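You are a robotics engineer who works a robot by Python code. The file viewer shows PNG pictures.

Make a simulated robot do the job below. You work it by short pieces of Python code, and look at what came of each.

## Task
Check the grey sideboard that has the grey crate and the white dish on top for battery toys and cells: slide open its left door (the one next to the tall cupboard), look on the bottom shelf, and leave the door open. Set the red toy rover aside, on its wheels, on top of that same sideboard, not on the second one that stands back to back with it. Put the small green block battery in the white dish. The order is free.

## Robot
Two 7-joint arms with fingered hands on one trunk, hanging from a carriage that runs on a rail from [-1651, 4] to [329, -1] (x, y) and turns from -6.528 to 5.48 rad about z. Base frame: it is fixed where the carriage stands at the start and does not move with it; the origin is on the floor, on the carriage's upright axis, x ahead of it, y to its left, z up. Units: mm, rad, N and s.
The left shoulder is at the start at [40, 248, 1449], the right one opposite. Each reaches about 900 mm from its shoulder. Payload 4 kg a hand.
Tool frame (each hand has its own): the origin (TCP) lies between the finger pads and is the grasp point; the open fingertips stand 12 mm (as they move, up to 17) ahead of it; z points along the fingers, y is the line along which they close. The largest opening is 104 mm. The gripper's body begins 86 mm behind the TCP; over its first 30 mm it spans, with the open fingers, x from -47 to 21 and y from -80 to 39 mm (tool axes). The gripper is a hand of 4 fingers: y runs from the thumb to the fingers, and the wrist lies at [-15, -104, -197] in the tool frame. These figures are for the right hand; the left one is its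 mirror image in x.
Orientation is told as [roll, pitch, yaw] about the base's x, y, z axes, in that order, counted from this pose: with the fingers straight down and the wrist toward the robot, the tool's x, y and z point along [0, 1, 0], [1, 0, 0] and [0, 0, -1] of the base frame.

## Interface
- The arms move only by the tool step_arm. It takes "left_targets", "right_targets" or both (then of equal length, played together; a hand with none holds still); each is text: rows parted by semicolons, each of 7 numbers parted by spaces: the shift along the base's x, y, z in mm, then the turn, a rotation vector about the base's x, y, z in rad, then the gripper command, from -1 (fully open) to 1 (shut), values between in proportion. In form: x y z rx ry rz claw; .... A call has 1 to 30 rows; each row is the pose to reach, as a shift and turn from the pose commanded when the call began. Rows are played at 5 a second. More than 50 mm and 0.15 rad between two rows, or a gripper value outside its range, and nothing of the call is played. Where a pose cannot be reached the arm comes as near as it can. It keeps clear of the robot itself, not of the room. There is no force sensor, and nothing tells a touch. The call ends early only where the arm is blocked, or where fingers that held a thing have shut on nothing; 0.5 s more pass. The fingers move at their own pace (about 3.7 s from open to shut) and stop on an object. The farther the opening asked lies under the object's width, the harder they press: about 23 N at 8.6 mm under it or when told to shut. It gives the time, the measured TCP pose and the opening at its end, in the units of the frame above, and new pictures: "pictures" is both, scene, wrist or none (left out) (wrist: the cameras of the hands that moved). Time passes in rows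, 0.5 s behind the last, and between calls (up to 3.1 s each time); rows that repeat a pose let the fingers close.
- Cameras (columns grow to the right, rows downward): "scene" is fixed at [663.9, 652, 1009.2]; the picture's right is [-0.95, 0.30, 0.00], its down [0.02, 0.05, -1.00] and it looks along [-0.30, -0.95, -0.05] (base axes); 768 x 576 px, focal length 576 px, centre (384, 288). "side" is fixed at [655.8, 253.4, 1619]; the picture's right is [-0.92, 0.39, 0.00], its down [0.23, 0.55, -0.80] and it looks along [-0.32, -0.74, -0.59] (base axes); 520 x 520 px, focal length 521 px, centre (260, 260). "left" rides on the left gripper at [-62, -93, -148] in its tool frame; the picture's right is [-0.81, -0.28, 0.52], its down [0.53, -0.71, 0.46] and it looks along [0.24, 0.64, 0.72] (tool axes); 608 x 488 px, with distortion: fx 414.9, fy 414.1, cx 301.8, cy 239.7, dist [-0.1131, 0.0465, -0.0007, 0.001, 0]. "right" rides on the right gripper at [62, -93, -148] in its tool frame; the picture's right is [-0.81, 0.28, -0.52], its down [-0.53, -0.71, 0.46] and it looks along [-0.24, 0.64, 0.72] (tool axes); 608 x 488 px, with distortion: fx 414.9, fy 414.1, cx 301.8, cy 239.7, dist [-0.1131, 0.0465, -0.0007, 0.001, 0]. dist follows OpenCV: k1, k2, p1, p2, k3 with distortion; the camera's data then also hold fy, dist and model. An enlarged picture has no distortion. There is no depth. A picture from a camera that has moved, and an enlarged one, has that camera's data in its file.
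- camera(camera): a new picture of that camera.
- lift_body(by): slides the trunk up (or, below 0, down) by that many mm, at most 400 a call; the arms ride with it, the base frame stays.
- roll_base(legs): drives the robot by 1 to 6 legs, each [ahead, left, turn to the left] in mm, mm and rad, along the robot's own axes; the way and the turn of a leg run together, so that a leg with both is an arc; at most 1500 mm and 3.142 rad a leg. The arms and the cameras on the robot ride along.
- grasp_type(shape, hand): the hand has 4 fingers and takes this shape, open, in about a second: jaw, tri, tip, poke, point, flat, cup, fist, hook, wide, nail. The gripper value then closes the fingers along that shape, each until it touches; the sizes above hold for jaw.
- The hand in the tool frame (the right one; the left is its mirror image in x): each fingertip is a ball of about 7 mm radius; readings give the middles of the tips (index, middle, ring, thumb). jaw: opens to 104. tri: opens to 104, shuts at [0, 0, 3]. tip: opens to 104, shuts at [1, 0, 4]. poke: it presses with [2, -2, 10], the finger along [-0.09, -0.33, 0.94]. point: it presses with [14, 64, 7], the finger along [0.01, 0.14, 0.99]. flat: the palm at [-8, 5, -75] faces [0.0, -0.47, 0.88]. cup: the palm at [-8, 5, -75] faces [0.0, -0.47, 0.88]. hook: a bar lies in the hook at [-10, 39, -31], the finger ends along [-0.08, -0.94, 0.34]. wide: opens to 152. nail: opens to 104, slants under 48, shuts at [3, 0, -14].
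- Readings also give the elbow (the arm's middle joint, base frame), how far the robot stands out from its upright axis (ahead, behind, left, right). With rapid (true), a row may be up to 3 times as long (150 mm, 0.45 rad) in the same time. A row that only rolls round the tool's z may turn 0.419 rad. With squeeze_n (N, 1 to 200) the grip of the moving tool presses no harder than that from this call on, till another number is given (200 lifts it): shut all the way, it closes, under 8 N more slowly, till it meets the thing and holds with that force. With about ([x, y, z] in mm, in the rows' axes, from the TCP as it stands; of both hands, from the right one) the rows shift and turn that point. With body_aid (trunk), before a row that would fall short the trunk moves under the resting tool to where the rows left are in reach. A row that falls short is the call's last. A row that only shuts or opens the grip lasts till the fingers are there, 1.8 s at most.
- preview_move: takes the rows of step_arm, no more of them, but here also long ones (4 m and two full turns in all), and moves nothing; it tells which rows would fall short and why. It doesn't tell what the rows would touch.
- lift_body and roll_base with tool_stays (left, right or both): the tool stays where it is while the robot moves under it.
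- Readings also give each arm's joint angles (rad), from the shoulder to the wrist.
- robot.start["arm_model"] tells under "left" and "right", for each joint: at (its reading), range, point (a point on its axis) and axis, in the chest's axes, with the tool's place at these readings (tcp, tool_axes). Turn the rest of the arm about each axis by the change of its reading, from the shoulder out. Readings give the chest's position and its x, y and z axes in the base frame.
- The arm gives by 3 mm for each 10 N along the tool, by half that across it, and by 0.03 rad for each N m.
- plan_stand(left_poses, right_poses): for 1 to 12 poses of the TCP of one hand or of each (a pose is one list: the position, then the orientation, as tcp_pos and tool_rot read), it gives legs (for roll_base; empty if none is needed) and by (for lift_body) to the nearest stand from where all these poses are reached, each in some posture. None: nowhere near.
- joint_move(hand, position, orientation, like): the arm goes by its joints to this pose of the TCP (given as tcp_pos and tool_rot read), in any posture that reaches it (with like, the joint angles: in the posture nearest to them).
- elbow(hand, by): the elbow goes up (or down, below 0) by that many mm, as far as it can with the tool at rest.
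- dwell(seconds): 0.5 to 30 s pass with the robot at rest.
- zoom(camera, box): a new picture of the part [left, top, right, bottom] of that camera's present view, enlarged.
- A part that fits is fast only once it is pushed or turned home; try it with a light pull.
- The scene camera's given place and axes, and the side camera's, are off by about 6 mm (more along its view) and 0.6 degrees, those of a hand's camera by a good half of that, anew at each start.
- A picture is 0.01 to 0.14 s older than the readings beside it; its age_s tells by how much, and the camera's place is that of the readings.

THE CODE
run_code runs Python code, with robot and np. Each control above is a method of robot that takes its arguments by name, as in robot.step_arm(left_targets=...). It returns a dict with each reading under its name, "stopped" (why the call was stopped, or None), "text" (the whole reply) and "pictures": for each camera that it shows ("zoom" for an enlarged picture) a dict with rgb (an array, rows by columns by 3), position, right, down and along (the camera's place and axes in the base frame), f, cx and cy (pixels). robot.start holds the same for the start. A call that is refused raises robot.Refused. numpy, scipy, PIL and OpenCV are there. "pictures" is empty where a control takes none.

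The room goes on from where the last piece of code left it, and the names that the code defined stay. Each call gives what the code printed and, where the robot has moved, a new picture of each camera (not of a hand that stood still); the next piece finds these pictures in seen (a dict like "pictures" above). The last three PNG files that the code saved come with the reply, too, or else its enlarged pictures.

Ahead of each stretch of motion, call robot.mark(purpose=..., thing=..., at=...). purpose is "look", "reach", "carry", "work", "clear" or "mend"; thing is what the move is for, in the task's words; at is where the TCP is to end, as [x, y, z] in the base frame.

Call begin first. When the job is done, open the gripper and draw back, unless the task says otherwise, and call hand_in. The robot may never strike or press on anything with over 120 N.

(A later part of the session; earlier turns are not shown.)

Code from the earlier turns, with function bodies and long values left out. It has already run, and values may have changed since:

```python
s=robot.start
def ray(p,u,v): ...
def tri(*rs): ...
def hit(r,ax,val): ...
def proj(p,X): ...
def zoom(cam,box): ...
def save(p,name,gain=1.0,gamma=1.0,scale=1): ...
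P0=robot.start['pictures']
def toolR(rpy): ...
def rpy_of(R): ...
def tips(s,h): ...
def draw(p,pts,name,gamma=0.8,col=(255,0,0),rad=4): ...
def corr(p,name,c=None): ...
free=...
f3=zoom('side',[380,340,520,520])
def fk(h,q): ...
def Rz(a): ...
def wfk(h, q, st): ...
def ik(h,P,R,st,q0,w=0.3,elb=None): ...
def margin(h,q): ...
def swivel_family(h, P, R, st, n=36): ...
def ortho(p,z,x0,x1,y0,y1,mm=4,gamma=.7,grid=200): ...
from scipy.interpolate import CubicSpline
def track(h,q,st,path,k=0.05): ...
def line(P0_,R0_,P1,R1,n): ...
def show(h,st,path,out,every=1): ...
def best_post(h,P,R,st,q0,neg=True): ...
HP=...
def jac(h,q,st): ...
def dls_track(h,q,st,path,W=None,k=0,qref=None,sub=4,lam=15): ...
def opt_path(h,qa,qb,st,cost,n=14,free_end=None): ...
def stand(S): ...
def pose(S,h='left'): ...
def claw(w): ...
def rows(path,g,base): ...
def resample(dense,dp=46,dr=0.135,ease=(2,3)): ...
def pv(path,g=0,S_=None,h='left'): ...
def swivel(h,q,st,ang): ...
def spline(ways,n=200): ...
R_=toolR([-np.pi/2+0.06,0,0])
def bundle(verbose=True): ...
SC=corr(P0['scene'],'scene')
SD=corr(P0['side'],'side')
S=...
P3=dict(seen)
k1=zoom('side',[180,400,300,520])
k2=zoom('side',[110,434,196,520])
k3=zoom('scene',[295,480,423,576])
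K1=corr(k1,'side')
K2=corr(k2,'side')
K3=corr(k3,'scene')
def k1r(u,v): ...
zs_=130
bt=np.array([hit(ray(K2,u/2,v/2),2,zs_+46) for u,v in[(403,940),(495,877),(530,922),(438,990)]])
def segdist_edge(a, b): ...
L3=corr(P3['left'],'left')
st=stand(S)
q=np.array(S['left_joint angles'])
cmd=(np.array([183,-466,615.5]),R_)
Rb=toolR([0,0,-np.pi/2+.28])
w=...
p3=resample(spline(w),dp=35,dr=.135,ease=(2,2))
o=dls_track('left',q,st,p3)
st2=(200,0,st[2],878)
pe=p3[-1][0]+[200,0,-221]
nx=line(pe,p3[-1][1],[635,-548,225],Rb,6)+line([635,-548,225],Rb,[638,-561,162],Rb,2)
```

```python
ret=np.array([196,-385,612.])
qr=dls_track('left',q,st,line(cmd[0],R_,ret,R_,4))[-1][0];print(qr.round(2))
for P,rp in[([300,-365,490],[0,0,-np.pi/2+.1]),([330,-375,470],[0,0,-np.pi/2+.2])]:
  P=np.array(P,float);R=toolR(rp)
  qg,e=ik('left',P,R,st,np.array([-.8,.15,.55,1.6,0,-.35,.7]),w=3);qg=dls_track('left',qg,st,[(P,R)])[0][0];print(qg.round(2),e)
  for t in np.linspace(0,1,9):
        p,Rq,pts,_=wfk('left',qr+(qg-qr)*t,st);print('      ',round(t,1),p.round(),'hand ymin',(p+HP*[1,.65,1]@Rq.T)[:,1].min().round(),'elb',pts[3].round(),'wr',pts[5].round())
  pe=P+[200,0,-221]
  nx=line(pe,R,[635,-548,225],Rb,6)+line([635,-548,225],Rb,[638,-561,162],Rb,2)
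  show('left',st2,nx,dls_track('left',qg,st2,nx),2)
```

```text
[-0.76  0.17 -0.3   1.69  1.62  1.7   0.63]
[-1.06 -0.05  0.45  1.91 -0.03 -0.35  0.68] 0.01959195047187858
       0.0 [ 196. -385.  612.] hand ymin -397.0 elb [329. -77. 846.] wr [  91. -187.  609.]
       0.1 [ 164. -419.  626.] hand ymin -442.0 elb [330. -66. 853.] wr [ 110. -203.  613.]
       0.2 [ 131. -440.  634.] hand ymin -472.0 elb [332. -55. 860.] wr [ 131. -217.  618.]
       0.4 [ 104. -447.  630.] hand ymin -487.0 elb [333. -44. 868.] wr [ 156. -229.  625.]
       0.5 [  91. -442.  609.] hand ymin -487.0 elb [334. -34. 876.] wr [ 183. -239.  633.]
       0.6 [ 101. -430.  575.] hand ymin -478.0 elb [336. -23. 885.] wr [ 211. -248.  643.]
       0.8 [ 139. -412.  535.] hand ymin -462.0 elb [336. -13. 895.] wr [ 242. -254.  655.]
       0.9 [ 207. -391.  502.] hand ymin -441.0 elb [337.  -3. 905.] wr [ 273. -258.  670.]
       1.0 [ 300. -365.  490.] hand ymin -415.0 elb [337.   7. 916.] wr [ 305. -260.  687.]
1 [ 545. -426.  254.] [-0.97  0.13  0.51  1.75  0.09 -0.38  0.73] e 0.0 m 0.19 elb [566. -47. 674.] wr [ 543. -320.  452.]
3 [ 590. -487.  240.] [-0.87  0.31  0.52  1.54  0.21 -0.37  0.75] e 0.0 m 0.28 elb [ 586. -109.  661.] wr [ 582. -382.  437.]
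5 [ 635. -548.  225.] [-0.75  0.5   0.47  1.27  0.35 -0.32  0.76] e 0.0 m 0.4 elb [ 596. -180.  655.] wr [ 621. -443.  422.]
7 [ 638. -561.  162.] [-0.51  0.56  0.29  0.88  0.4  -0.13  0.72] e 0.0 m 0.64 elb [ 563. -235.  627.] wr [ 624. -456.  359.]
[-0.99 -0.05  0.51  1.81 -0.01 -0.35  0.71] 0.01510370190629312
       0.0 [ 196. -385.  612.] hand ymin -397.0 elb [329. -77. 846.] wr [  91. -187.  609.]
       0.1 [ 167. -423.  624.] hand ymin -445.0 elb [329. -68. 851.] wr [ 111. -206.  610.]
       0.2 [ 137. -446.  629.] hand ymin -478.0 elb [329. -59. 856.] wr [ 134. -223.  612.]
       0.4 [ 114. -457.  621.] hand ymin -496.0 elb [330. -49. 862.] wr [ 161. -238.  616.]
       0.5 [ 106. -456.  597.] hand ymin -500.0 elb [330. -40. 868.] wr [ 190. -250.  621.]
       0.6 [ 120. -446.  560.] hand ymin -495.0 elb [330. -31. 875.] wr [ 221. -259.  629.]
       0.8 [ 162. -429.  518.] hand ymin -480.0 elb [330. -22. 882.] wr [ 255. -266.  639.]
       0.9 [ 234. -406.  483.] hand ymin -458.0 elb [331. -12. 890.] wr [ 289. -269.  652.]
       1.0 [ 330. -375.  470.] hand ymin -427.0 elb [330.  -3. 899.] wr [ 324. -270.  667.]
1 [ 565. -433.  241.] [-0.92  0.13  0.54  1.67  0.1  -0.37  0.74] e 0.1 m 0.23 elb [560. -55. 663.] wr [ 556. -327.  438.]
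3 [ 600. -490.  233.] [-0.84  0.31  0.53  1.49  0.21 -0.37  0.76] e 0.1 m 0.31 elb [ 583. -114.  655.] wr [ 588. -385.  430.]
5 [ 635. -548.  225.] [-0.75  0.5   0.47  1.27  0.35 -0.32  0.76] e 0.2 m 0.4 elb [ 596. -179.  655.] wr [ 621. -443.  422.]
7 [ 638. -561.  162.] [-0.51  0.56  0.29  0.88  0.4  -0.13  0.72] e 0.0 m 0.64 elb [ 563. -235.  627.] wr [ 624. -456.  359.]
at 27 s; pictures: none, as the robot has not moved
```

```python
def variants(h,q,st,path,n=6):
    outs=[dls_track(h,q,st,path)]
    r_=np.random.default_rng(1)
    for i in range(n):
        W=np.exp(r_.uniform(-.6,.6,7))*(np.array([2,2,2,1,.5,.5,.5]) if i%2 else 1)
        outs.append(dls_track(h,q,st,path,W=W,k=[0,0,.02,.02,.05,.05][i%6],qref=np.array([0,.3,0,1.5,0,0,0])))
    return outs
HP2=HP*[1,.7,1]
P=np.array([395,-375,465.]);R=toolR([0,0,-np.pi/2+.15])
qg,e=ik('left',P,R,st,np.array([-.8,.0,.7,1.6,.6,-.45,.1]),w=3);qg=dls_track('left',qg,st,[(P,R)])[0][0];print(qg.round(2),e)
ret=np.array([192,-415,614.]);pre_=[cmd]+line(cmd[0],R_,ret,R_,10);qr=dls_track('left',q,st,pre_)[-1][0]
Q=opt_path('left',qr,qg,st,lambda f:2*np.maximum(0,-410-(f[0]+HP2@f[1].T)[:,1]),n=8)
cs=CubicSpline(np.linspace(0,1,len(Q)),Q)
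p3=resample(pre_+[wfk('left',cs(t),st)[:2] for t in np.linspace(0,1,100)[1:]],dp=35,dr=.135,ease=(2,2));print(len(p3))
O=variants('left',q,st,p3);show('left',st,p3,O[0],1)
for o in O:print(o[-1][0].round(2),'min q2',min(a[1] for a,e in o).round(2))
print([int((p+HP2@R.T)[:,1].min()) for p,R in p3]);print(pv(p3))
```

```text
[-0.98 -0.02  0.64  1.67  0.64 -0.26  0.04] 0.021800799559610028
19
0 [ 185. -455.  615.] [-0.65  0.21 -0.23  1.68  1.69  1.63  0.54] e 0.0 m 0.38 elb [ 319. -111.  827.] wr [  80. -257.  612.]
1 [ 189. -433.  615.] [-0.69  0.2  -0.25  1.69  1.67  1.65  0.56] e 0.1 m 0.36 elb [ 323. -100.  833.] wr [  84. -235.  611.]
2 [ 199. -407.  603.] [-0.74  0.2  -0.27  1.68  1.66  1.66  0.57] e 0.0 m 0.35 elb [331. -88. 842.] wr [  98. -208.  606.]
3 [ 216. -394.  581.] [-0.78  0.22 -0.28  1.65  1.69  1.61  0.53] e 0.0 m 0.37 elb [343. -87. 852.] wr [ 123. -191.  596.]
4 [ 232. -385.  562.] [-0.82  0.26 -0.29  1.63  1.71  1.57  0.49] e 0.0 m 0.34 elb [355. -89. 860.] wr [ 148. -180.  589.]
5 [ 246. -379.  544.] [-0.85  0.3  -0.29  1.61  1.73  1.51  0.44] e 0.0 m 0.3 elb [367. -93. 869.] wr [ 173. -172.  585.]
6 [ 260. -374.  528.] [-0.88  0.34 -0.3   1.59  1.76  1.45  0.38] e 0.1 m 0.27 elb [380. -99. 878.] wr [ 198. -166.  583.]
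7 [ 274. -369.  513.] [-0.91  0.39 -0.31  1.58  1.78  1.39  0.33] e 0.1 m 0.25 elb [ 392. -106.  888.] wr [ 223. -163.  583.]
8 [ 287. -365.  499.] [-0.93  0.43 -0.32  1.57  1.81  1.32  0.27] e 0.1 m 0.22 elb [ 404. -116.  897.] wr [ 246. -163.  585.]
9 [ 300. -362.  487.] [-0.96  0.49 -0.32  1.57  1.84  1.26  0.21] e 0.1 m 0.19 elb [ 415. -126.  908.] wr [ 269. -165.  589.]
10 [ 312. -359.  477.] [-0.99  0.54 -0.33  1.57  1.87  1.19  0.15] e 0.1 m 0.16 elb [ 425. -138.  918.] wr [ 290. -169.  594.]
11 [ 324. -356.  469.] [-1.01  0.6  -0.33  1.58  1.91  1.12  0.09] e 0.1 m 0.14 elb [ 435. -151.  929.] wr [ 310. -175.  600.]
12 [ 336. -355.  463.] [-1.04  0.66 -0.33  1.59  1.95  1.05  0.02] e 0.1 m 0.11 elb [ 444. -167.  941.] wr [ 329. -184.  608.]
13 [ 348. -355.  459.] [-1.07  0.73 -0.33  1.6   1.99  0.99 -0.05] e 0.1 m 0.08 elb [ 452. -184.  954.] wr [ 346. -196.  617.]
14 [ 360. -356.  458.] [-1.1   0.8  -0.33  1.61  2.05  0.93 -0.13] e 0.1 m 0.05 elb [ 458. -203.  967.] wr [ 362. -210.  627.]
15 [ 372. -360.  458.] [-1.13  0.88 -0.32  1.63  2.11  0.87 -0.21] e 0.1 m 0.03 elb [ 463. -224.  980.] wr [ 375. -227.  638.]
16 [ 383. -366.  460.] [-1.15  0.98 -0.33  1.65  2.19  0.82 -0.29] e 0.2 m 0.01 elb [ 464. -252.  994.] wr [ 386. -247.  650.]
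17 [ 391. -372.  463.] [-1.15  1.07 -0.37  1.66  2.26  0.81 -0.33] e 0.2 m 0.01 elb [ 461. -277. 1004.] wr [ 392. -261.  658.]
18 [ 395. -375.  465.] [-1.15  1.11 -0.38  1.67  2.29  0.8  -0.35] e 0.0 m 0.01 elb [ 459. -290. 1009.] wr [ 394. -269.  662.]
[-1.15  1.11 -0.38  1.67  2.29  0.8  -0.35] min q2 0.2
[-1.15  1.11 -0.38  1.67  2.29  0.8  -0.36] min q2 0.21
[-1.15  1.1  -0.37  1.67  2.29  0.8  -0.36] min q2 0.21
[-1.14  0.24  0.4   1.67  2.8   0.21 -1.81] min q2 0.1
[-1.14  0.26  0.39  1.67  2.73  0.21 -1.72] min q2 0.14
[-0.98 -0.03  0.65  1.67  0.65 -0.26  0.02] min q2 -0.11
[-1.15  0.28  0.38  1.67  2.69  0.22 -1.66] min q2 0.08
[-467, -445, -421, -412, -409, -408, -408, -408, -409, -409, -410, -410, -410, -412, -414, -417, -422, -427, -429]
every row is in reach
at 27 s; pictures: scene, side
```

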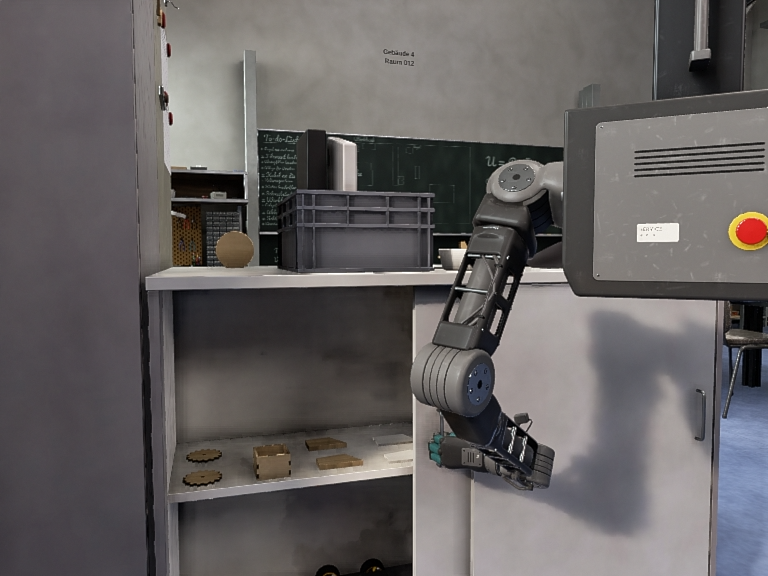

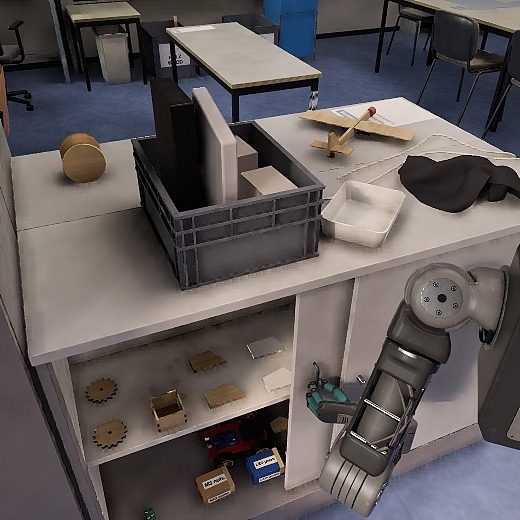

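```python
for ret,Rr in[([215,-370,600],R_),([270,-350,560],toolR([-1.3,0.1,-.1]))]:
  ret=np.array(ret,float)
  qr=dls_track('left',q,st,line(cmd[0],R_,ret,Rr,6))[-1][0];print(qr.round(2))
  for P in([600,-480,255],):
    P=np.array(P,float);R=Rb
    qg,e=ik('left',P,R,st2,np.array([-.7,.15,.75,1.45,.6,-.4,.2]),w=3);qg=dls_track('left',qg,st2,[(P,R)])[0][0];print(qg.round(2),e)
    for t in np.linspace(0,1,9):
        p,Rq,pts,_=wfk('left',qr+(qg-qr)*t,st2);H=p+HP2@Rq.T;print('      ',round(t,1),p.round(),'hand min',H.min(0).round(),'max',H.max(0).round(),'elb',pts[3].round(),'wr',pts[5].round())
def leftcam(P,R):
    c=dict(P0['left']);c['position']=np.array(P)+R@np.array([-62,-93,-148.])
    M=toolR(s['left_tool_rot']).T@np.c_[P0['left']['right'],P0['left']['down'],P0['left']['along']]
    c['right'],c['down'],c['along']=(R@M).T;return c
for P in([600,-480,255],[560,-450,260],[630,-540,235]):print(P,proj(leftcam(P,Rb),[[638,-561,176],[638,-561,130],[420,-690,172],[323,-640,172],[230,-690,172]]).round().tolist())
```

```text
[-0.79  0.17 -0.29  1.65  1.63  1.7   0.7 ]
[-0.72  0.05  0.79  1.6   0.43 -0.5   0.22] 0.02421986596391849
       0.0 [ 414. -369.  380.] hand min [ 349. -381.  332.] max [ 465. -224.  450.] elb [532. -71. 631.] wr [ 309. -171.  377.]
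       0.1 [ 394. -428.  378.] hand min [ 345. -451.  333.] max [ 455. -275.  448.] elb [530. -73. 629.] wr [ 331. -214.  373.]
       0.2 [ 378. -476.  376.] hand min [ 330. -508.  335.] max [ 448. -320.  448.] elb [528. -74. 627.] wr [ 358. -253.  374.]
       0.4 [ 370. -511.  366.] hand min [ 327. -551.  331.] max [ 458. -358.  447.] elb [526. -75. 625.] wr [ 390. -288.  379.]
       0.5 [ 377. -533.  346.] hand min [ 340. -579.  318.] max [ 474. -389.  443.] elb [524. -75. 624.] wr [ 425. -318.  388.]
       0.6 [ 404. -543.  319.] hand min [ 375. -594.  296.] max [ 501. -414.  435.] elb [523. -75. 623.] wr [ 463. -342.  400.]
       0.8 [ 452. -539.  290.] hand min [ 431. -594.  267.] max [ 540. -430.  423.] elb [521. -75. 622.] wr [ 503. -360.  415.]
       0.9 [ 520. -519.  266.] hand min [ 473. -576.  247.] max [ 591. -438.  411.] elb [520. -74. 622.] wr [ 544. -371.  432.]
       1.0 [ 600. -480.  255.] hand min [ 522. -536.  244.] max [ 659. -434.  403.] elb [519. -73. 622.] wr [ 586. -375.  452.]
[-0.96  0.29 -0.27  1.7   1.78  1.47  0.78]
[-0.72  0.05  0.79  1.6   0.43 -0.5   0.22] 0.02421986596391849
       0.0 [ 469. -349.  340.] hand min [ 420. -371.  287.] max [ 527. -218.  445.] elb [581. -72. 674.] wr [ 388. -145.  388.]
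       0.1 [ 437. -409.  341.] hand min [ 389. -441.  290.] max [ 500. -270.  443.] elb [574. -72. 666.] wr [ 399. -193.  384.]
       0.2 [ 413. -457.  344.] hand min [ 366. -497.  296.] max [ 490. -316.  445.] elb [566. -73. 658.] wr [ 415. -237.  384.]
       0.4 [ 400. -492.  340.] hand min [ 357. -538.  299.] max [ 492. -355.  446.] elb [558. -73. 651.] wr [ 435. -276.  389.]
       0.5 [ 402. -515.  328.] hand min [ 366. -566.  294.] max [ 502. -386.  444.] elb [550. -74. 644.] wr [ 460. -310.  398.]
       0.6 [ 424. -527.  309.] hand min [ 396. -581.  282.] max [ 523. -411.  437.] elb [543. -74. 638.] wr [ 488. -337.  409.]
       0.8 [ 467. -527.  286.] hand min [ 445. -583.  266.] max [ 555. -428.  427.] elb [535. -74. 632.] wr [ 519. -358.  422.]
       0.9 [ 528. -513.  266.] hand min [ 481. -570.  249.] max [ 599. -436.  414.] elb [527. -74. 626.] wr [ 552. -370.  437.]
       1.0 [ 600. -480.  255.] hand min [ 522. -536.  244.] max [ 659. -434.  403.] elb [519. -73. 622.] wr [ 586. -375.  452.]
[600, -480, 255] [[311.0, 260.0], [340.0, 284.0], [564.0, 20.0], [815.0, -36.0], [1245.0, -346.0]]
[560, -450, 260] [[270.0, 245.0], [299.0, 268.0], [497.0, 30.0], [674.0, -3.0], [868.0, -165.0]]
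[630, -540, 235] [[343.0, 319.0], [374.0, 340.0], [662.0, 18.0], [1328.0, -170.0], [3686.0, -1474.0]]
at 27 s; pictures: none, as the robot has not moved
```

```python
ret=np.array([255,-355,572.]);Rr=toolR([-1.33,0.08,-.1])
p3=resample(spline([cmd,(np.array([188,-430,614.]),R_),(np.array([208,-388,602.]),toolR([-1.46,0.02,-.03])),(ret,Rr)]),dp=32,dr=.1,ease=(1,2))
robot.mark(purpose='clear',thing='handle of the left door',at=ret.tolist())
txt=rows([cmd,cmd]+p3,claw(42),cmd)
t=robot.preview_move(left_targets=txt)['text'];print(t)
S=robot.step_arm(left_targets=txt);print(S['stopped']);print(S['text'])
```

```text
rows 9 max step [27.27   0.068]
every row is in reach
left fingertips at the last pose, as now bent (base frame): [[260.0, -359.0, 572.0], [257.0, -355.0, 560.0], [261.0, -349.0, 546.0], [253.0, -356.0, 572.0]]
None
time: 30.9
left_tcp_pos: [253.5, -354.5, 572.4]
left_tool_rot: [-1.334, 0.081, -0.094]
left_gripper_width: 42.2
left_shape: jaw
left_fingertips: [[-5.9, 27.9, 3.7], [11.3, 27.9, 3.7], [27.5, 28.6, -0.2], [0.6, -29.2, 2.9]]
left_joint angles: [-0.934, 0.281, -0.29, 1.714, 1.758, 1.518, 0.75]
left_elbow: [377.9, -75.6, 889.5]
right_tcp_pos: [-555.2, -21.1, 930.5]
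right_tool_rot: [-0.001, 0.0, -2.3]
right_gripper_width: 103.5
right_shape: jaw
right_fingertips: [[5.8, 58.4, 3.1], [-11.4, 58.8, 3.9], [-27.9, 58.7, -0.5], [0.4, -59.2, 2.6]]
right_joint angles: [-0.07, 0.731, 0.578, 2.428, 0.935, -1.819, 0.25]
right_elbow: [-389.8, 280.2, 865.5]
left joints allow a turn about the tool's z of: [4.189, -1.92]
trunk travel left (down, up): [-221.0, 542.0]
robot x, y, heading: [-0.3, 1.9, -2.293]
stands out: [461.0, 277.0, 464.0, 555.0]
chest position: [0.1, 0.0, 1100.3]
chest axes: [[-0.6652, -0.7467, -0.0001], [0.7467, -0.6652, -0.0001], [0.0001, -0.0001, 1.0]]
at 31 s; pictures: scene, left, side
```

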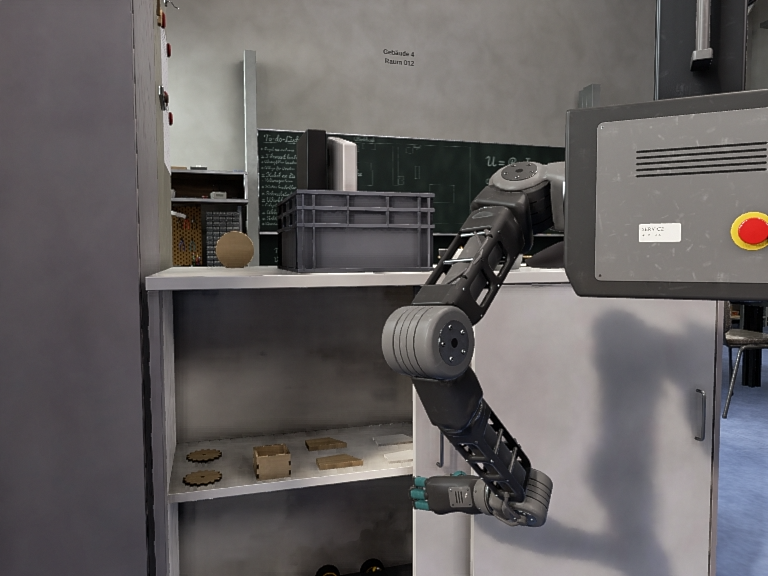

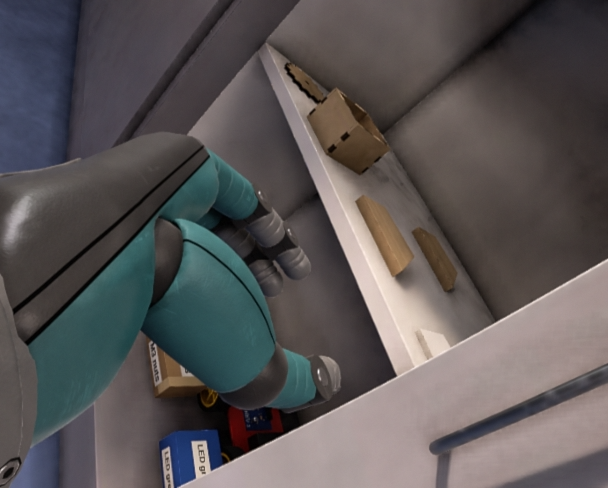

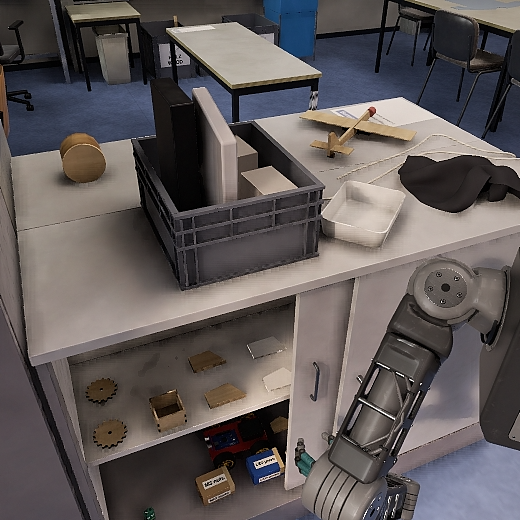

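```python
P4=dict(seen);m1=zoom('left',[130,340,315,488])
robot.mark(purpose='reach',thing='small green block battery',at=[638,-561,162])
hd=S['robot x, y, heading'][2];dxw=200
S=robot.roll_base(legs=[[dxw*np.cos(hd),-dxw*np.sin(hd),0]]);print(S['stopped'],S['robot x, y, heading'],S['left_tcp_pos'])
m2=robot.camera(camera='left')['pictures']['left'];m2z=zoom('left',[200,300,435,488])
if S['stopped'] is None:
    S=robot.lift_body(by=-220);print(S['stopped']);print(S['text'])
save(m1,'a.png',gamma=.6);save(m2,'b.png',gamma=.6);save(m2z,'c.png',gamma=.6)
```

```text
None [198.3, -1.4, -2.302] [453.3, -354.7, 572.2]
None
time: 36.4
left_tcp_pos: [455.0, -355.0, 351.7]
left_tool_rot: [-1.336, 0.081, -0.096]
left_gripper_width: 42.2
left_shape: jaw
left_fingertips: [[-5.9, 27.9, 3.7], [11.3, 27.9, 3.7], [27.5, 28.6, -0.2], [0.6, -29.2, 2.9]]
left_joint angles: [-0.934, 0.281, -0.29, 1.71, 1.758, 1.518, 0.752]
left_elbow: [574.8, -77.3, 668.8]
right_tcp_pos: [-356.3, -19.7, 710.6]
right_tool_rot: [0.0, -0.001, -2.3]
right_gripper_width: 103.5
right_shape: jaw
right_fingertips: [[5.8, 58.4, 3.1], [-11.4, 58.8, 3.9], [-27.9, 58.7, -0.5], [0.4, -59.2, 2.6]]
right_joint angles: [-0.07, 0.733, 0.576, 2.428, 0.935, -1.819, 0.25]
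right_elbow: [-188.8, 280.0, 647.7]
trunk travel left (down, up): [-1.0, 762.0]
robot x, y, heading: [198.5, -1.4, -2.302]
stands out: [461.0, 277.0, 465.0, 555.0]
chest position: [201.3, -0.6, 879.8]
chest axes: [[-0.6662, -0.7458, 0.0], [0.7458, -0.6662, 0.0], [0.0, 0.0, 1.0]]
at 36 s; pictures: scene, right, left, side, a.png, b.png, c.png
```

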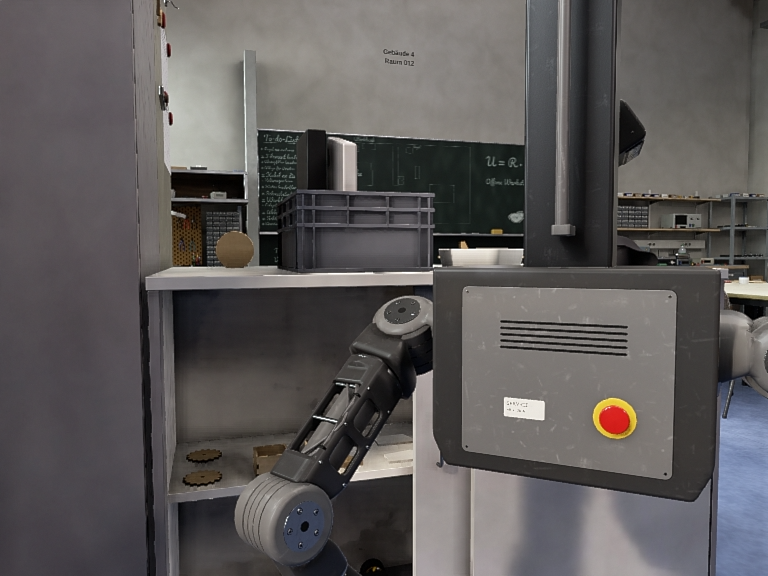

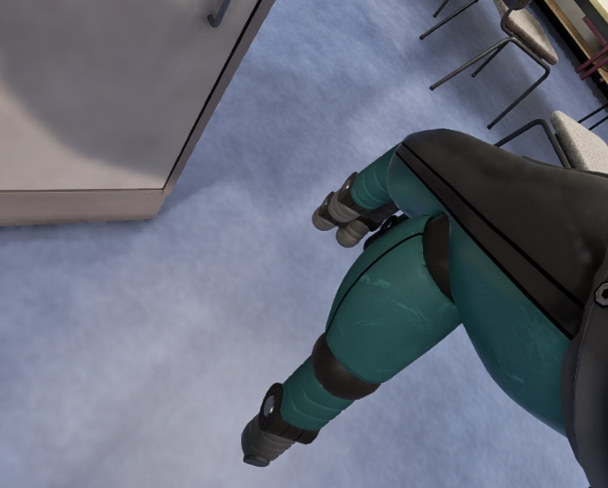

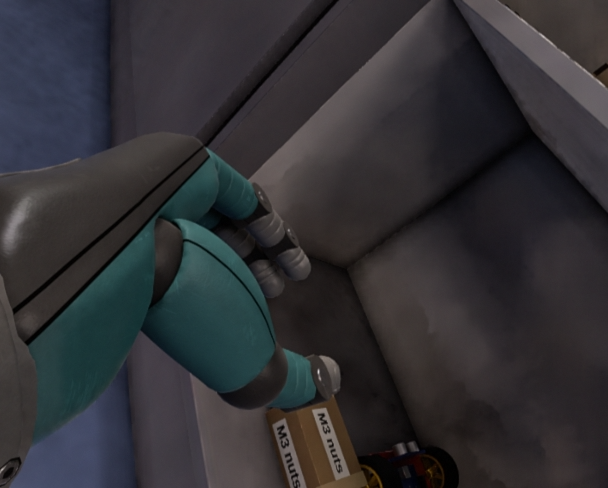

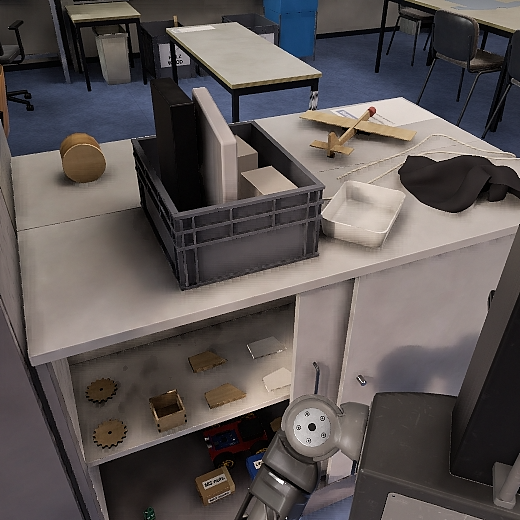

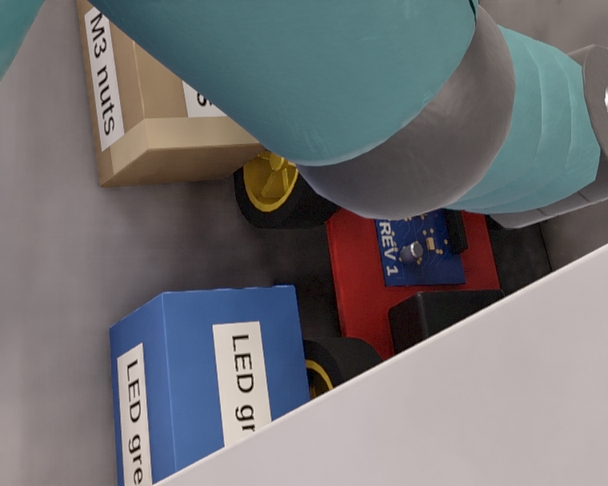

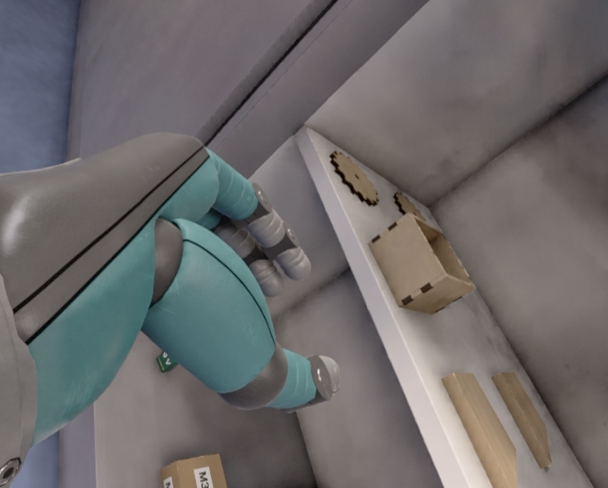

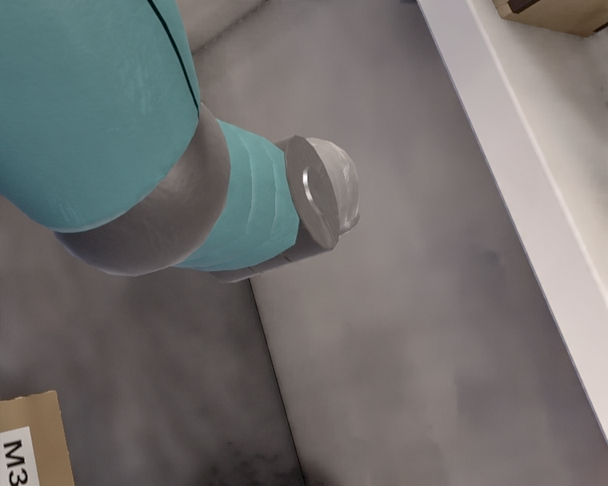

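```python
P5=dict(seen);m3=zoom('left',[255,322,462,488])
st=stand(S);q=np.array(S['left_joint angles'])
P=np.array([612,-500,245.]);rp=[0,0,-np.pi/2+.28]
qg,e=ik('left',P,Rb,st,np.array([-.65,.15,.8,1.45,.5,-.45,.2]),w=3);qg=dls_track('left',qg,st,[(P,Rb)])[0][0];print(qg.round(2),e)
robot.mark(purpose='reach',thing='small green block battery',at=[638,-561,162])
try:
    S=robot.joint_move(hand='left',position=P.tolist(),orientation=rp,like=qg.tolist());print(S['stopped']);print(S['text'])
except robot.Refused as ex:print('refused',ex)
save(m3,'a.png',gamma=.5)
```

```text
[-0.68  0.11  0.79  1.5   0.47 -0.48  0.2 ] 0.005968083143923501
None
time: 39.7
left_tcp_pos: [610.8, -499.6, 245.0]
left_tool_rot: [0.004, -0.001, -1.287]
left_gripper_width: 42.2
left_shape: jaw
left_fingertips: [[-5.9, 27.9, 3.7], [11.3, 27.9, 3.7], [27.5, 28.6, -0.2], [0.6, -29.2, 2.9]]
left_joint angles: [-0.684, 0.117, 0.784, 1.503, 0.457, -0.482, 0.215]
left_elbow: [527.7, -95.3, 618.2]
right_tcp_pos: [-356.5, -19.5, 710.3]
right_tool_rot: [0.0, -0.001, -2.3]
right_gripper_width: 103.5
right_shape: jaw
right_fingertips: [[5.8, 58.4, 3.1], [-11.4, 58.8, 3.9], [-27.9, 58.7, -0.5], [0.4, -59.2, 2.6]]
right_joint angles: [-0.07, 0.731, 0.576, 2.428, 0.935, -1.817, 0.25]
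right_elbow: [-188.8, 280.0, 647.7]
trunk travel left (down, up): [-1.0, 762.0]
robot x, y, heading: [198.5, -1.4, -2.302]
stands out: [461.0, 228.0, 709.0, 555.0]
chest position: [201.2, -0.5, 879.8]
chest axes: [[-0.6662, -0.7458, 0.0001], [0.7458, -0.6662, -0.0001], [0.0001, 0.0, 1.0]]
at 40 s; pictures: scene, left, side, a.png
```

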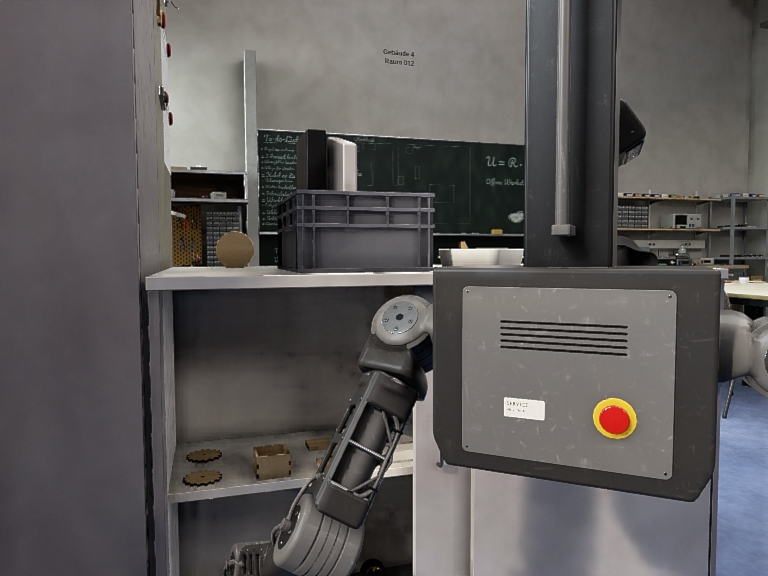

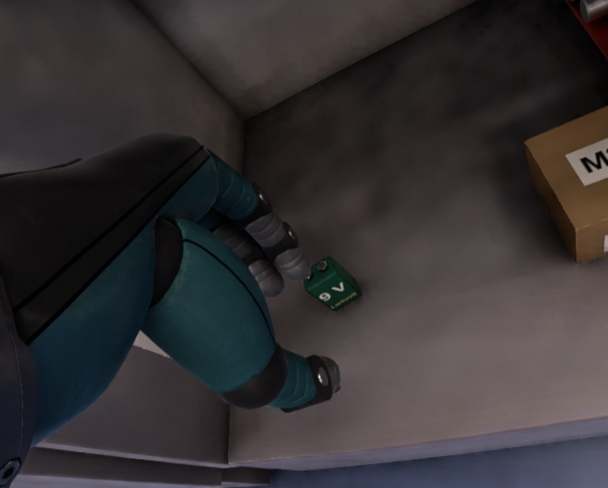

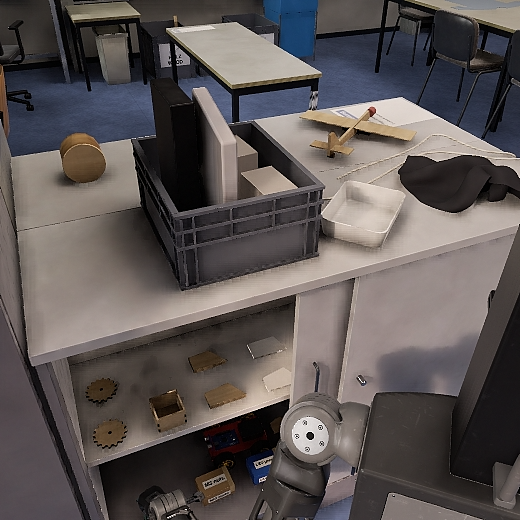

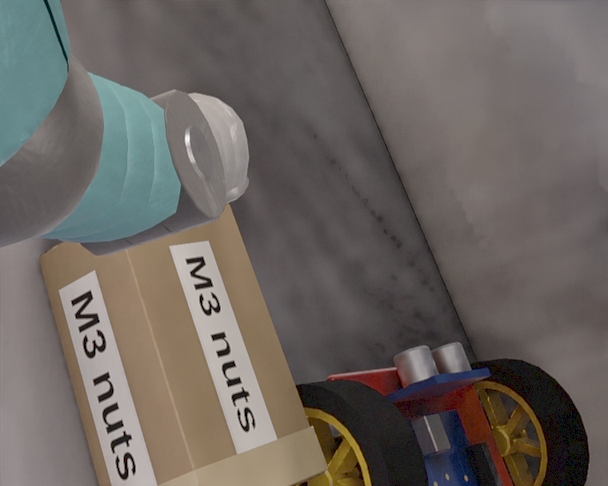

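```python
P6=dict(seen);n1=zoom('left',[280,240,382,322]);save(n1,'a.png',gamma=.55,scale=1.5)
n2=zoom('left',[408,110,608,270]);save(n2,'b.png',gamma=.55)
n3=zoom('left',[488,0,608,96]);save(n3,'c.png',gamma=.55)
```

```text
at 40 s; pictures: a.png, b.png, c.png
```

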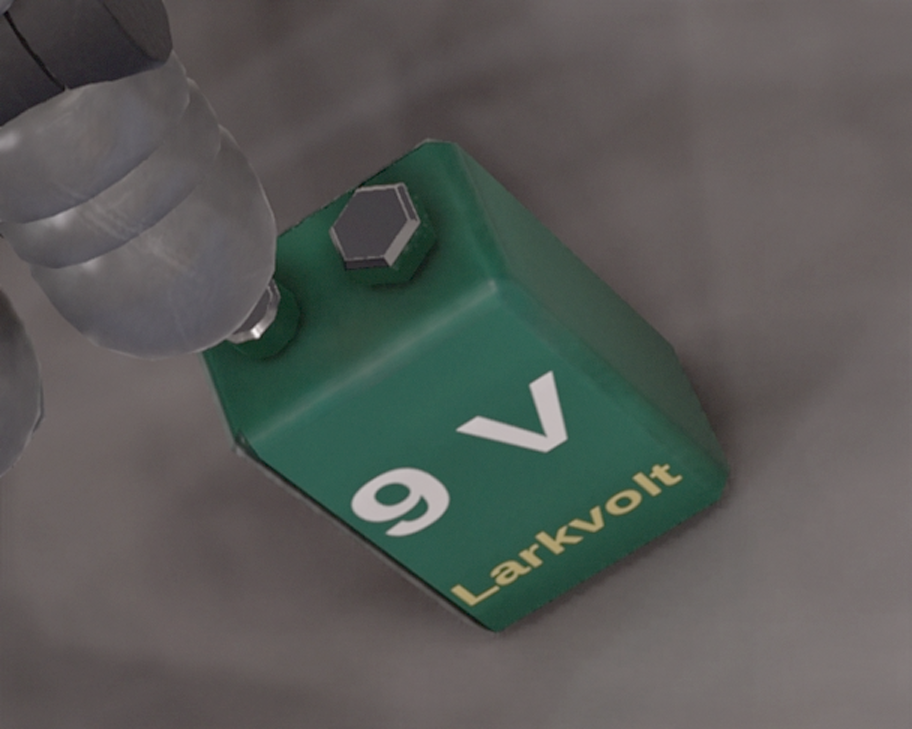

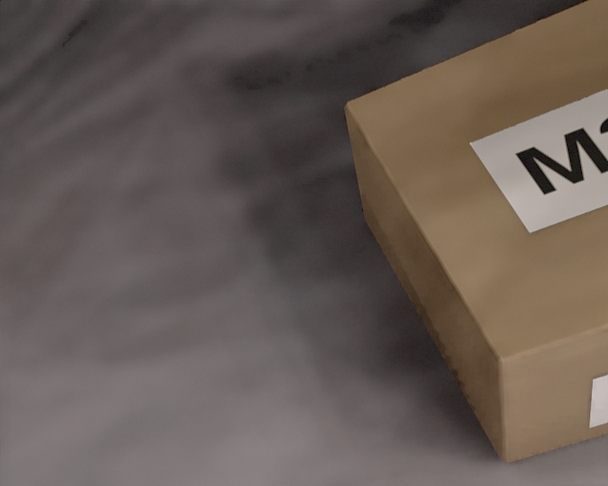

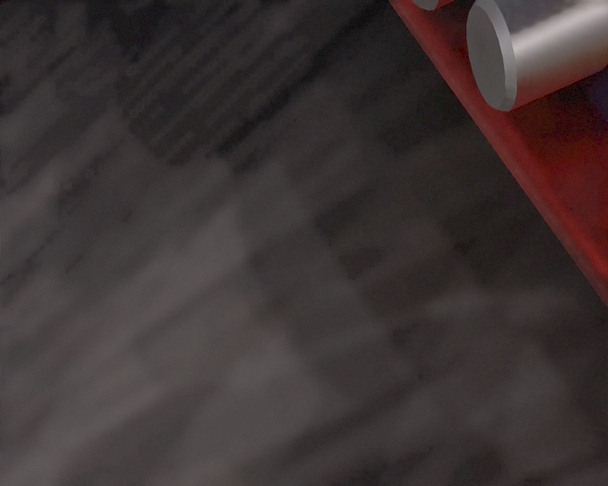

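```python
free['m3_flb']=[('left',n2,(509,463)),('side',k1,(104,460.5)),('left',m3,(39,256))]
free['m3_flt']=[('left',n2,(501,358)),('side',k1,(101.5,427))]
free['m3_blt']=[('left',n2,(344,104)),('side',k1,(64,340)),('left',m2z,(56,390))]
free['m3_lab1']=[('left',n2,(470,143)),('side',k1,(95.5,357.5)),('left',m3,(208,241)),('left',m2z,(29,427))]
free['m3_lab2']=[('left',n2,(530,233)),('side',k1,(108,388)),('left',m3,(169,246))]
free['m3_frb']=[('side',k1,(239,399)),('left',m1,(100,187))]
free['led_flt']=[('side',k1,(322.5,334)),('left',m1,(163,292))]
free['led_flb']=[('side',k1,(322.5,369)),('left',m1,(110,327))]
free['led_blt']=[('side',k1,(287,251.5)),('left',m1,(295,285))]
free['pcb_fr']=[('side',k1,(259.5,187)),('left',m1,(386,285))]
free['pcb_br']=[('side',k1,(236,126)),('left',m1,(465,284))]
free['cap']=[('side',k1,(234.5,166.5)),('left',m1,(418,251))]
free['hubFar']=[('side',k1,(140.5,119)),('left',m3,(502,443))]
free['plate_fn']=[('side',k1,(138.5,261)),('left',m3,(327,377))]
free['hex']=[('side',k2,(243.5,453.5)),('left',n1,(374/1.5,224/1.5))]
free['V']=[('side',k2,(260,496)),('left',n1,(556/1.5,445/1.5))]
free['shelfc']=[('scene',P0['scene'],(168,495)),('side',P0['side'],(87,463)),('left',P3['left'],(171,45)),('left',P4['left'],(266,42)),('left',m2,(305,125))]
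bundle();SC=corr(P0['scene'],'scene');SD=corr(P0['side'],'side')
N1=corr(n1,'left')
for z in(173,176):
    b=np.array([hit(ray(N1,u/1.5,v/1.5),2,z) for u,v in[(243,452),(500,284),(443,132)]]);print(b.tolist(),(b[0]+b[2])/2,np.arctan2(*(b[0]-b[1])[[1,0]]))
    print(hit(ray(N1,732/1.5,490/1.5),1,b[1][1]))
```

```text
scene [  1.1058   1.6291 -11.5776  -0.0043  -0.0094   0.0041]
side [ 0.6963  0.609  -0.9973 -0.0006  0.003  -0.0047]
right [-1.6008  0.3105 -3.014  -0.0029 -0.0059 -0.0058]
left [ 3.2977  2.6789 -1.3507  0.0124 -0.0007  0.0018]
[('scene', 1.0), ('scene', 0.1), ('scene', 1.3), ('scene', 6.7), ('side', 0.9), ('side', 1.7), ('side', 1.0), ('side', 1.0), ('side', 0.8), ('side', 0.7), ('left', 0.9), ('left', 1.3), ('left', 1.6), ('left', 1.2), ('left', 1.8), ('left', 1.0), ('right', 0.2), ('right', 1.0), ('right', 1.1)]
corner [ 770.4 -449.6  968.6] [0.1, 0.6, 0.6]
cornerb [ 770.6 -448.8  945.8] [0.2, 0.9, 0.7]
cflt [ 488.1 -512.2 1140. ] [0.4, 0.4]
cfrt [ 188.5 -509.8 1139.8] [0.4, 0.4]
cflb [ 487.2 -512.5  972.6] [0.2, 0.2]
cfrb [ 187.7 -511.4  972.6] [0.4, 0.4]
lock [  73.1 -432.2  599.7] [0.1, 0.1]
htop [ 693.4 -467.1  668.4] [3.7, 0.3, 1.6, 3.0]
hbot [ 693.6 -467.7  554.3] [0.8, 0.9, 0.7]
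htopbase [ 694.  -487.9  669.9] [0.4, 0.8, 0.8, 0.2]
rcorner [-563.5 -444.5  968.5] [1.7, 1.4, 0.4]
rcornerb [-563.4 -444.5  945.1] [2.4, 2.0, 0.6]
m3_flb [ 486.  -537.1  133.4] [0.7, 0.2, 0.6]
m3_flt [ 481.6 -552.9  146.5] [0.1, 0.1]
m3_blt [ 489.2 -609.3  170.4] [0.6, 0.5, 0.4]
m3_lab1 [ 473.4 -586.1  174.1] [1.2, 0.3, 0.8, 0.8]
m3_lab2 [ 472.7 -561.2  175.4] [1.1, 0.4, 0.7]
m3_frb [ 386.  -543.2  131. ] [0.3, 0.3]
led_flt [ 324.  -541.9  174.3] [0.2, 0.2]
led_flb [ 324.1 -542.   130.5] [0.4, 0.4]
led_blt [ 322.4 -611.3  172.7] [0.6, 0.6]
pcb_fr [ 320.  -671.1  166.8] [0.4, 0.4]
pcb_br [ 317.  -727.5  164.8] [0.1, 0.1]
cap [ 332.6 -689.   175.2] [0.5, 0.5]
hubFar [ 380.8 -761.2  165.4] [0.4, 0.4]
plate_fn [ 421.1 -650.8  162.6] [0.4, 0.4]
hex [ 632.9 -565.2  177.6] [0.1, 0.1]
V [ 630.2 -555.5  154. ] [0.1, 0.1]
shelfc [ 746.4 -521.1  538.6] [1.1, 0.9, 1.4, 1.0, 0.9]
[[647.9, -552.1, 173.0], [625.0, -559.4, 173.0], [628.6, -574.2, 173.0]] [ 638.25 -563.15  173.  ] 0.3085934189238849
[ 625.  -559.4  130.8]
[[646.2, -550.3, 176.0], [623.6, -557.5, 176.0], [627.2, -572.1, 176.0]] [ 636.7 -561.2  176. ] 0.30841801110249806
[ 623.6 -557.5  134.4]
at 40 s; pictures: none, as the robot has not moved
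```

```python
del free['m3_flt']
Rb=toolR([0,0,-np.pi/2+.30]);Gb=np.array([636.3,-563.4,160.]);b=pose(S)
p4=resample(spline([b,(np.array([628,-545,229.]),Rb),(np.array([635.8,-562,198.]),Rb),(np.array([636.3,-563.4,178.]),Rb),(Gb,Rb)]),dp=22,ease=(1,3))
show('left',stand(S),p4,dls_track('left',np.array(S['left_joint angles']),stand(S),p4),1)
t=pv(p4);print(t)
if t.startswith('every'):
    robot.mark(purpose='reach',thing='small green block battery',at=Gb.tolist())
    S=robot.step_arm(left_targets=rows(p4,claw(42),b));print(S['stopped']);print(S['text'][:420])
    o1=zoom('left',[230,210,450,420]);save(o1,'a.png',gamma=.55)
```

```text
0 [ 614. -509.  243.] [-0.66  0.14  0.79  1.48  0.45 -0.49  0.22] e 0.0 m 0.49 elb [ 527. -106.  615.] wr [ 599. -405.  441.]
1 [ 621. -529.  238.] [-0.62  0.19  0.78  1.4   0.47 -0.48  0.21] e 0.1 m 0.53 elb [ 531. -127.  611.] wr [ 605. -424.  436.]
2 [ 628. -546.  228.] [-0.58  0.24  0.77  1.31  0.49 -0.46  0.2 ] e 0.0 m 0.58 elb [ 534. -150.  608.] wr [ 612. -441.  426.]
3 [ 634. -558.  212.] [-0.53  0.3   0.74  1.19  0.53 -0.41  0.18] e 0.0 m 0.62 elb [ 535. -172.  606.] wr [ 617. -453.  409.]
4 [ 636. -563.  192.] [-0.48  0.34  0.69  1.06  0.58 -0.34  0.14] e 0.0 m 0.67 elb [ 534. -192.  604.] wr [ 620. -459.  389.]
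5 [ 636. -563.  176.] [-0.45  0.37  0.65  0.97  0.63 -0.28  0.12] e 0.1 m 0.7 elb [ 531. -206.  603.] wr [ 620. -459.  373.]
6 [ 636. -563.  165.] [-0.43  0.4   0.61  0.9   0.67 -0.24  0.09] e 0.1 m 0.72 elb [ 531. -217.  603.] wr [ 620. -459.  363.]
7 [ 636. -563.  160.] [-0.41  0.41  0.58  0.86  0.7  -0.22  0.08] e 0.1 m 0.74 elb [ 530. -222.  603.] wr [ 620. -459.  357.]
every row is in reach
rows 8 max step [21.099  0.008]
None
time: 41.8
left_tcp_pos: [636.9, -564.0, 160.7]
left_tool_rot: [-0.004, 0.002, -1.274]
left_gripper_width: 42.2
left_shape: jaw
left_fingertips: [[-5.9, 27.9, 3.7], [11.3, 27.9, 3.7], [27.5, 28.6, -0.2], [0.6, -29.2, 2.9]]
left_joint angles: [-0.421, 0.431, 0.55, 0.846, 0.749, -0.204, 0.07]
left_elbow: [532.2, -226.0, 606.8]
right_tcp_pos: [-356.2, -19.6, 710.2]
right_tool_rot: [0.0, -0.001, -2.3]
right_gripper_width
at 42 s; pictures: scene, left, side, a.png
```

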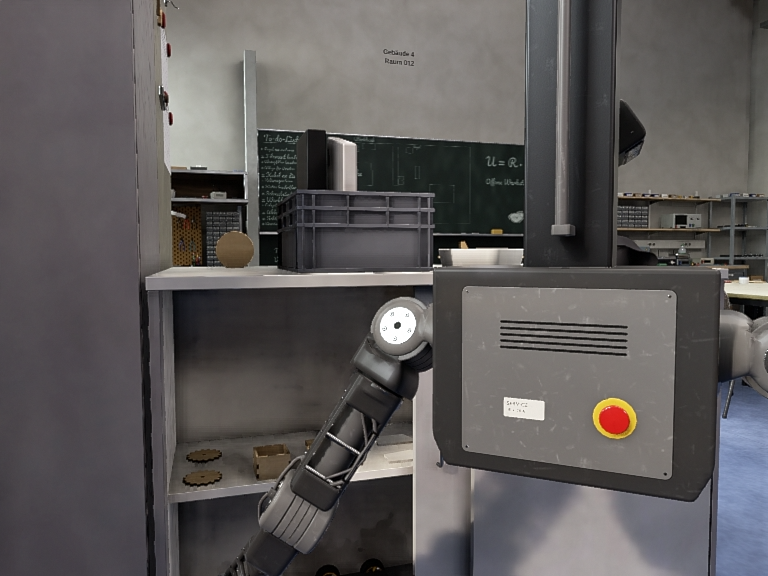

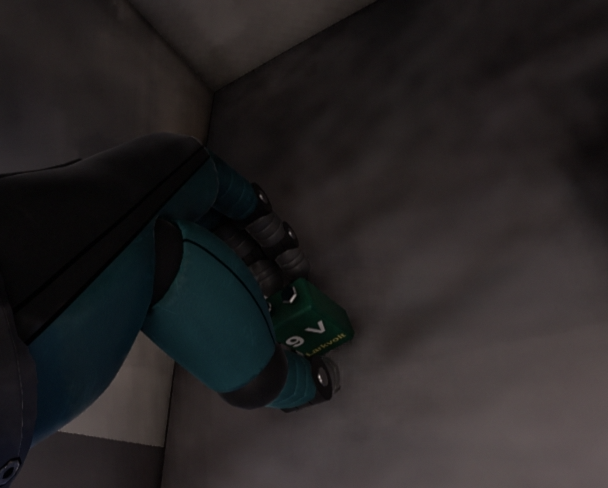

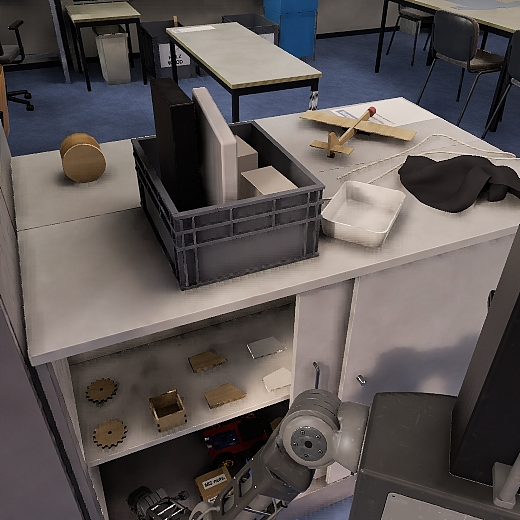

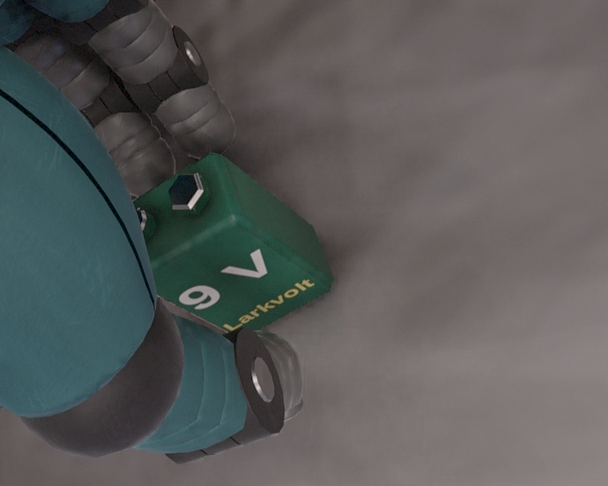

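```python
O1=corr(o1,'left')
X,_=tri(ray(O1,186,190),ray(N1,374/1.5,224/1.5));print('hex',X,_)
X2,_=tri(ray(O1,236,216),ray(N1,500/1.5,284/1.5));print('corner',X2,_)
Pn,Rn=pose(S);ht=Rn.T@(X-Pn);print('tool',ht.round(1),(Rn.T@(X2-Pn)).round(1))
if abs(ht[1])<3 and abs(ht[0]+4)<3.5:
    S=robot.step_arm(left_targets='0 0 0 0 0 0 1',squeeze_n=12);print(S['stopped']);print(S['text'][:330])
    o2=zoom('left',[230,210,450,420]);save(o2,'a.png',gamma=.55)
```

```text
hex [ 636.2 -569.3  169.7] [0.9, 0.9]
corner [ 626.9 -562.2  167.2] [0.9, 0.9]
tool [-2.3  4.8 -9. ] [-9.1 -4.7 -6.5]
at 42 s; pictures: none, as the robot has not moved
```

```python
X,_=tri(ray(O1,186,190),ray(corr(k2,'side'),243.5,453.5));print('hex',X,_,(Rn.T@(X-Pn)).round(1))
for z in(177.6,174,170):
    X=hit(ray(O1,186,190),2,z);c=hit(ray(O1,236,216),2,z-3.5);cb=hit(ray(O1,218,151),2,z-3.5)
    o_,d_=ray(O1,334,286);B_,e_=tri((o_,d_),(c,np.array([0,0,1.])))
    print(z,X,(Rn.T@(X-Pn)).round(1),(Rn.T@(c-Pn)).round(1),(Rn.T@(cb-Pn)).round(1),'bottom',B_,e_)
Tn=tips(S,'left');print(proj(O1,Tn).round())
print('back wall/floor', hit(ray(corr(seen['left'],'left'),300,41),2,130),hit(ray(corr(P6['left'],'left'),350,66),2,130),hit(ray(corr(m3,'left'),400,178),2,130),hit(ray(corr(k3,'scene'),650,508),2,130))
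```

```text
hex [ 632.9 -566.5  174.1] [0.6, 0.6] [ -4.6   1.2 -13.4]
177.6 [ 630.4 -563.7  177.6] [ -6.2  -2.2 -16.9] [-12.2 -10.2 -13.3] [-13.2   4.1 -13.4] bottom [ 622.4 -557.7  132.7] [0.1, 0.1]
174 [ 632.7 -565.8  174. ] [ -4.6   0.5 -13.3] [-10.8  -7.8  -9.7] [-11.9   6.9  -9.8] bottom [ 624.4 -559.6  127.9] [0.1, 0.1]
170 [ 635.2 -568.2  170. ] [-2.9  3.5 -9.3] [-9.3 -5.2 -5.8] [-10.4  10.   -5.8] bottom [ 626.6 -561.7  122.7] [0.1, 0.1]
[[201. 116.]
 [139. 157.]
 [ 71. 185.]
 [254. 369.]]
back wall/floor [ 646.  -835.7  130. ] [ 603.1 -835.4  130. ] [ 517.8 -837.8  130. ] [ 150.  -837.1  130. ]
at 42 s; pictures: none, as the robot has not moved
```

```python
S=robot.step_arm(left_targets='0 0 0 0 0 0 1',squeeze_n=12);print(S['stopped']);print(S['text'][:330])
o2=zoom('left',[230,210,450,420]);save(o2,'a.png',gamma=.55)
```

```text
None
time: 43.7
left_tcp_pos: [636.7, -564.1, 160.6]
left_tool_rot: [-0.004, 0.002, -1.274]
left_gripper_width: 12.4
left_shape: jaw
left_fingertips: [[-6.3, 10.6, 5.1], [10.8, 12.2, 4.1], [26.9, 6.3, -0.5], [-0.3, -16.2, 2.3]]
left_joint angles: [-0.421, 0.431, 0.55, 0.845, 0.75, -0.204, 0.07]
left_elbow: [532.2, -226.0, 606.8]
righ
at 44 s; pictures: scene, left, side, a.png
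```

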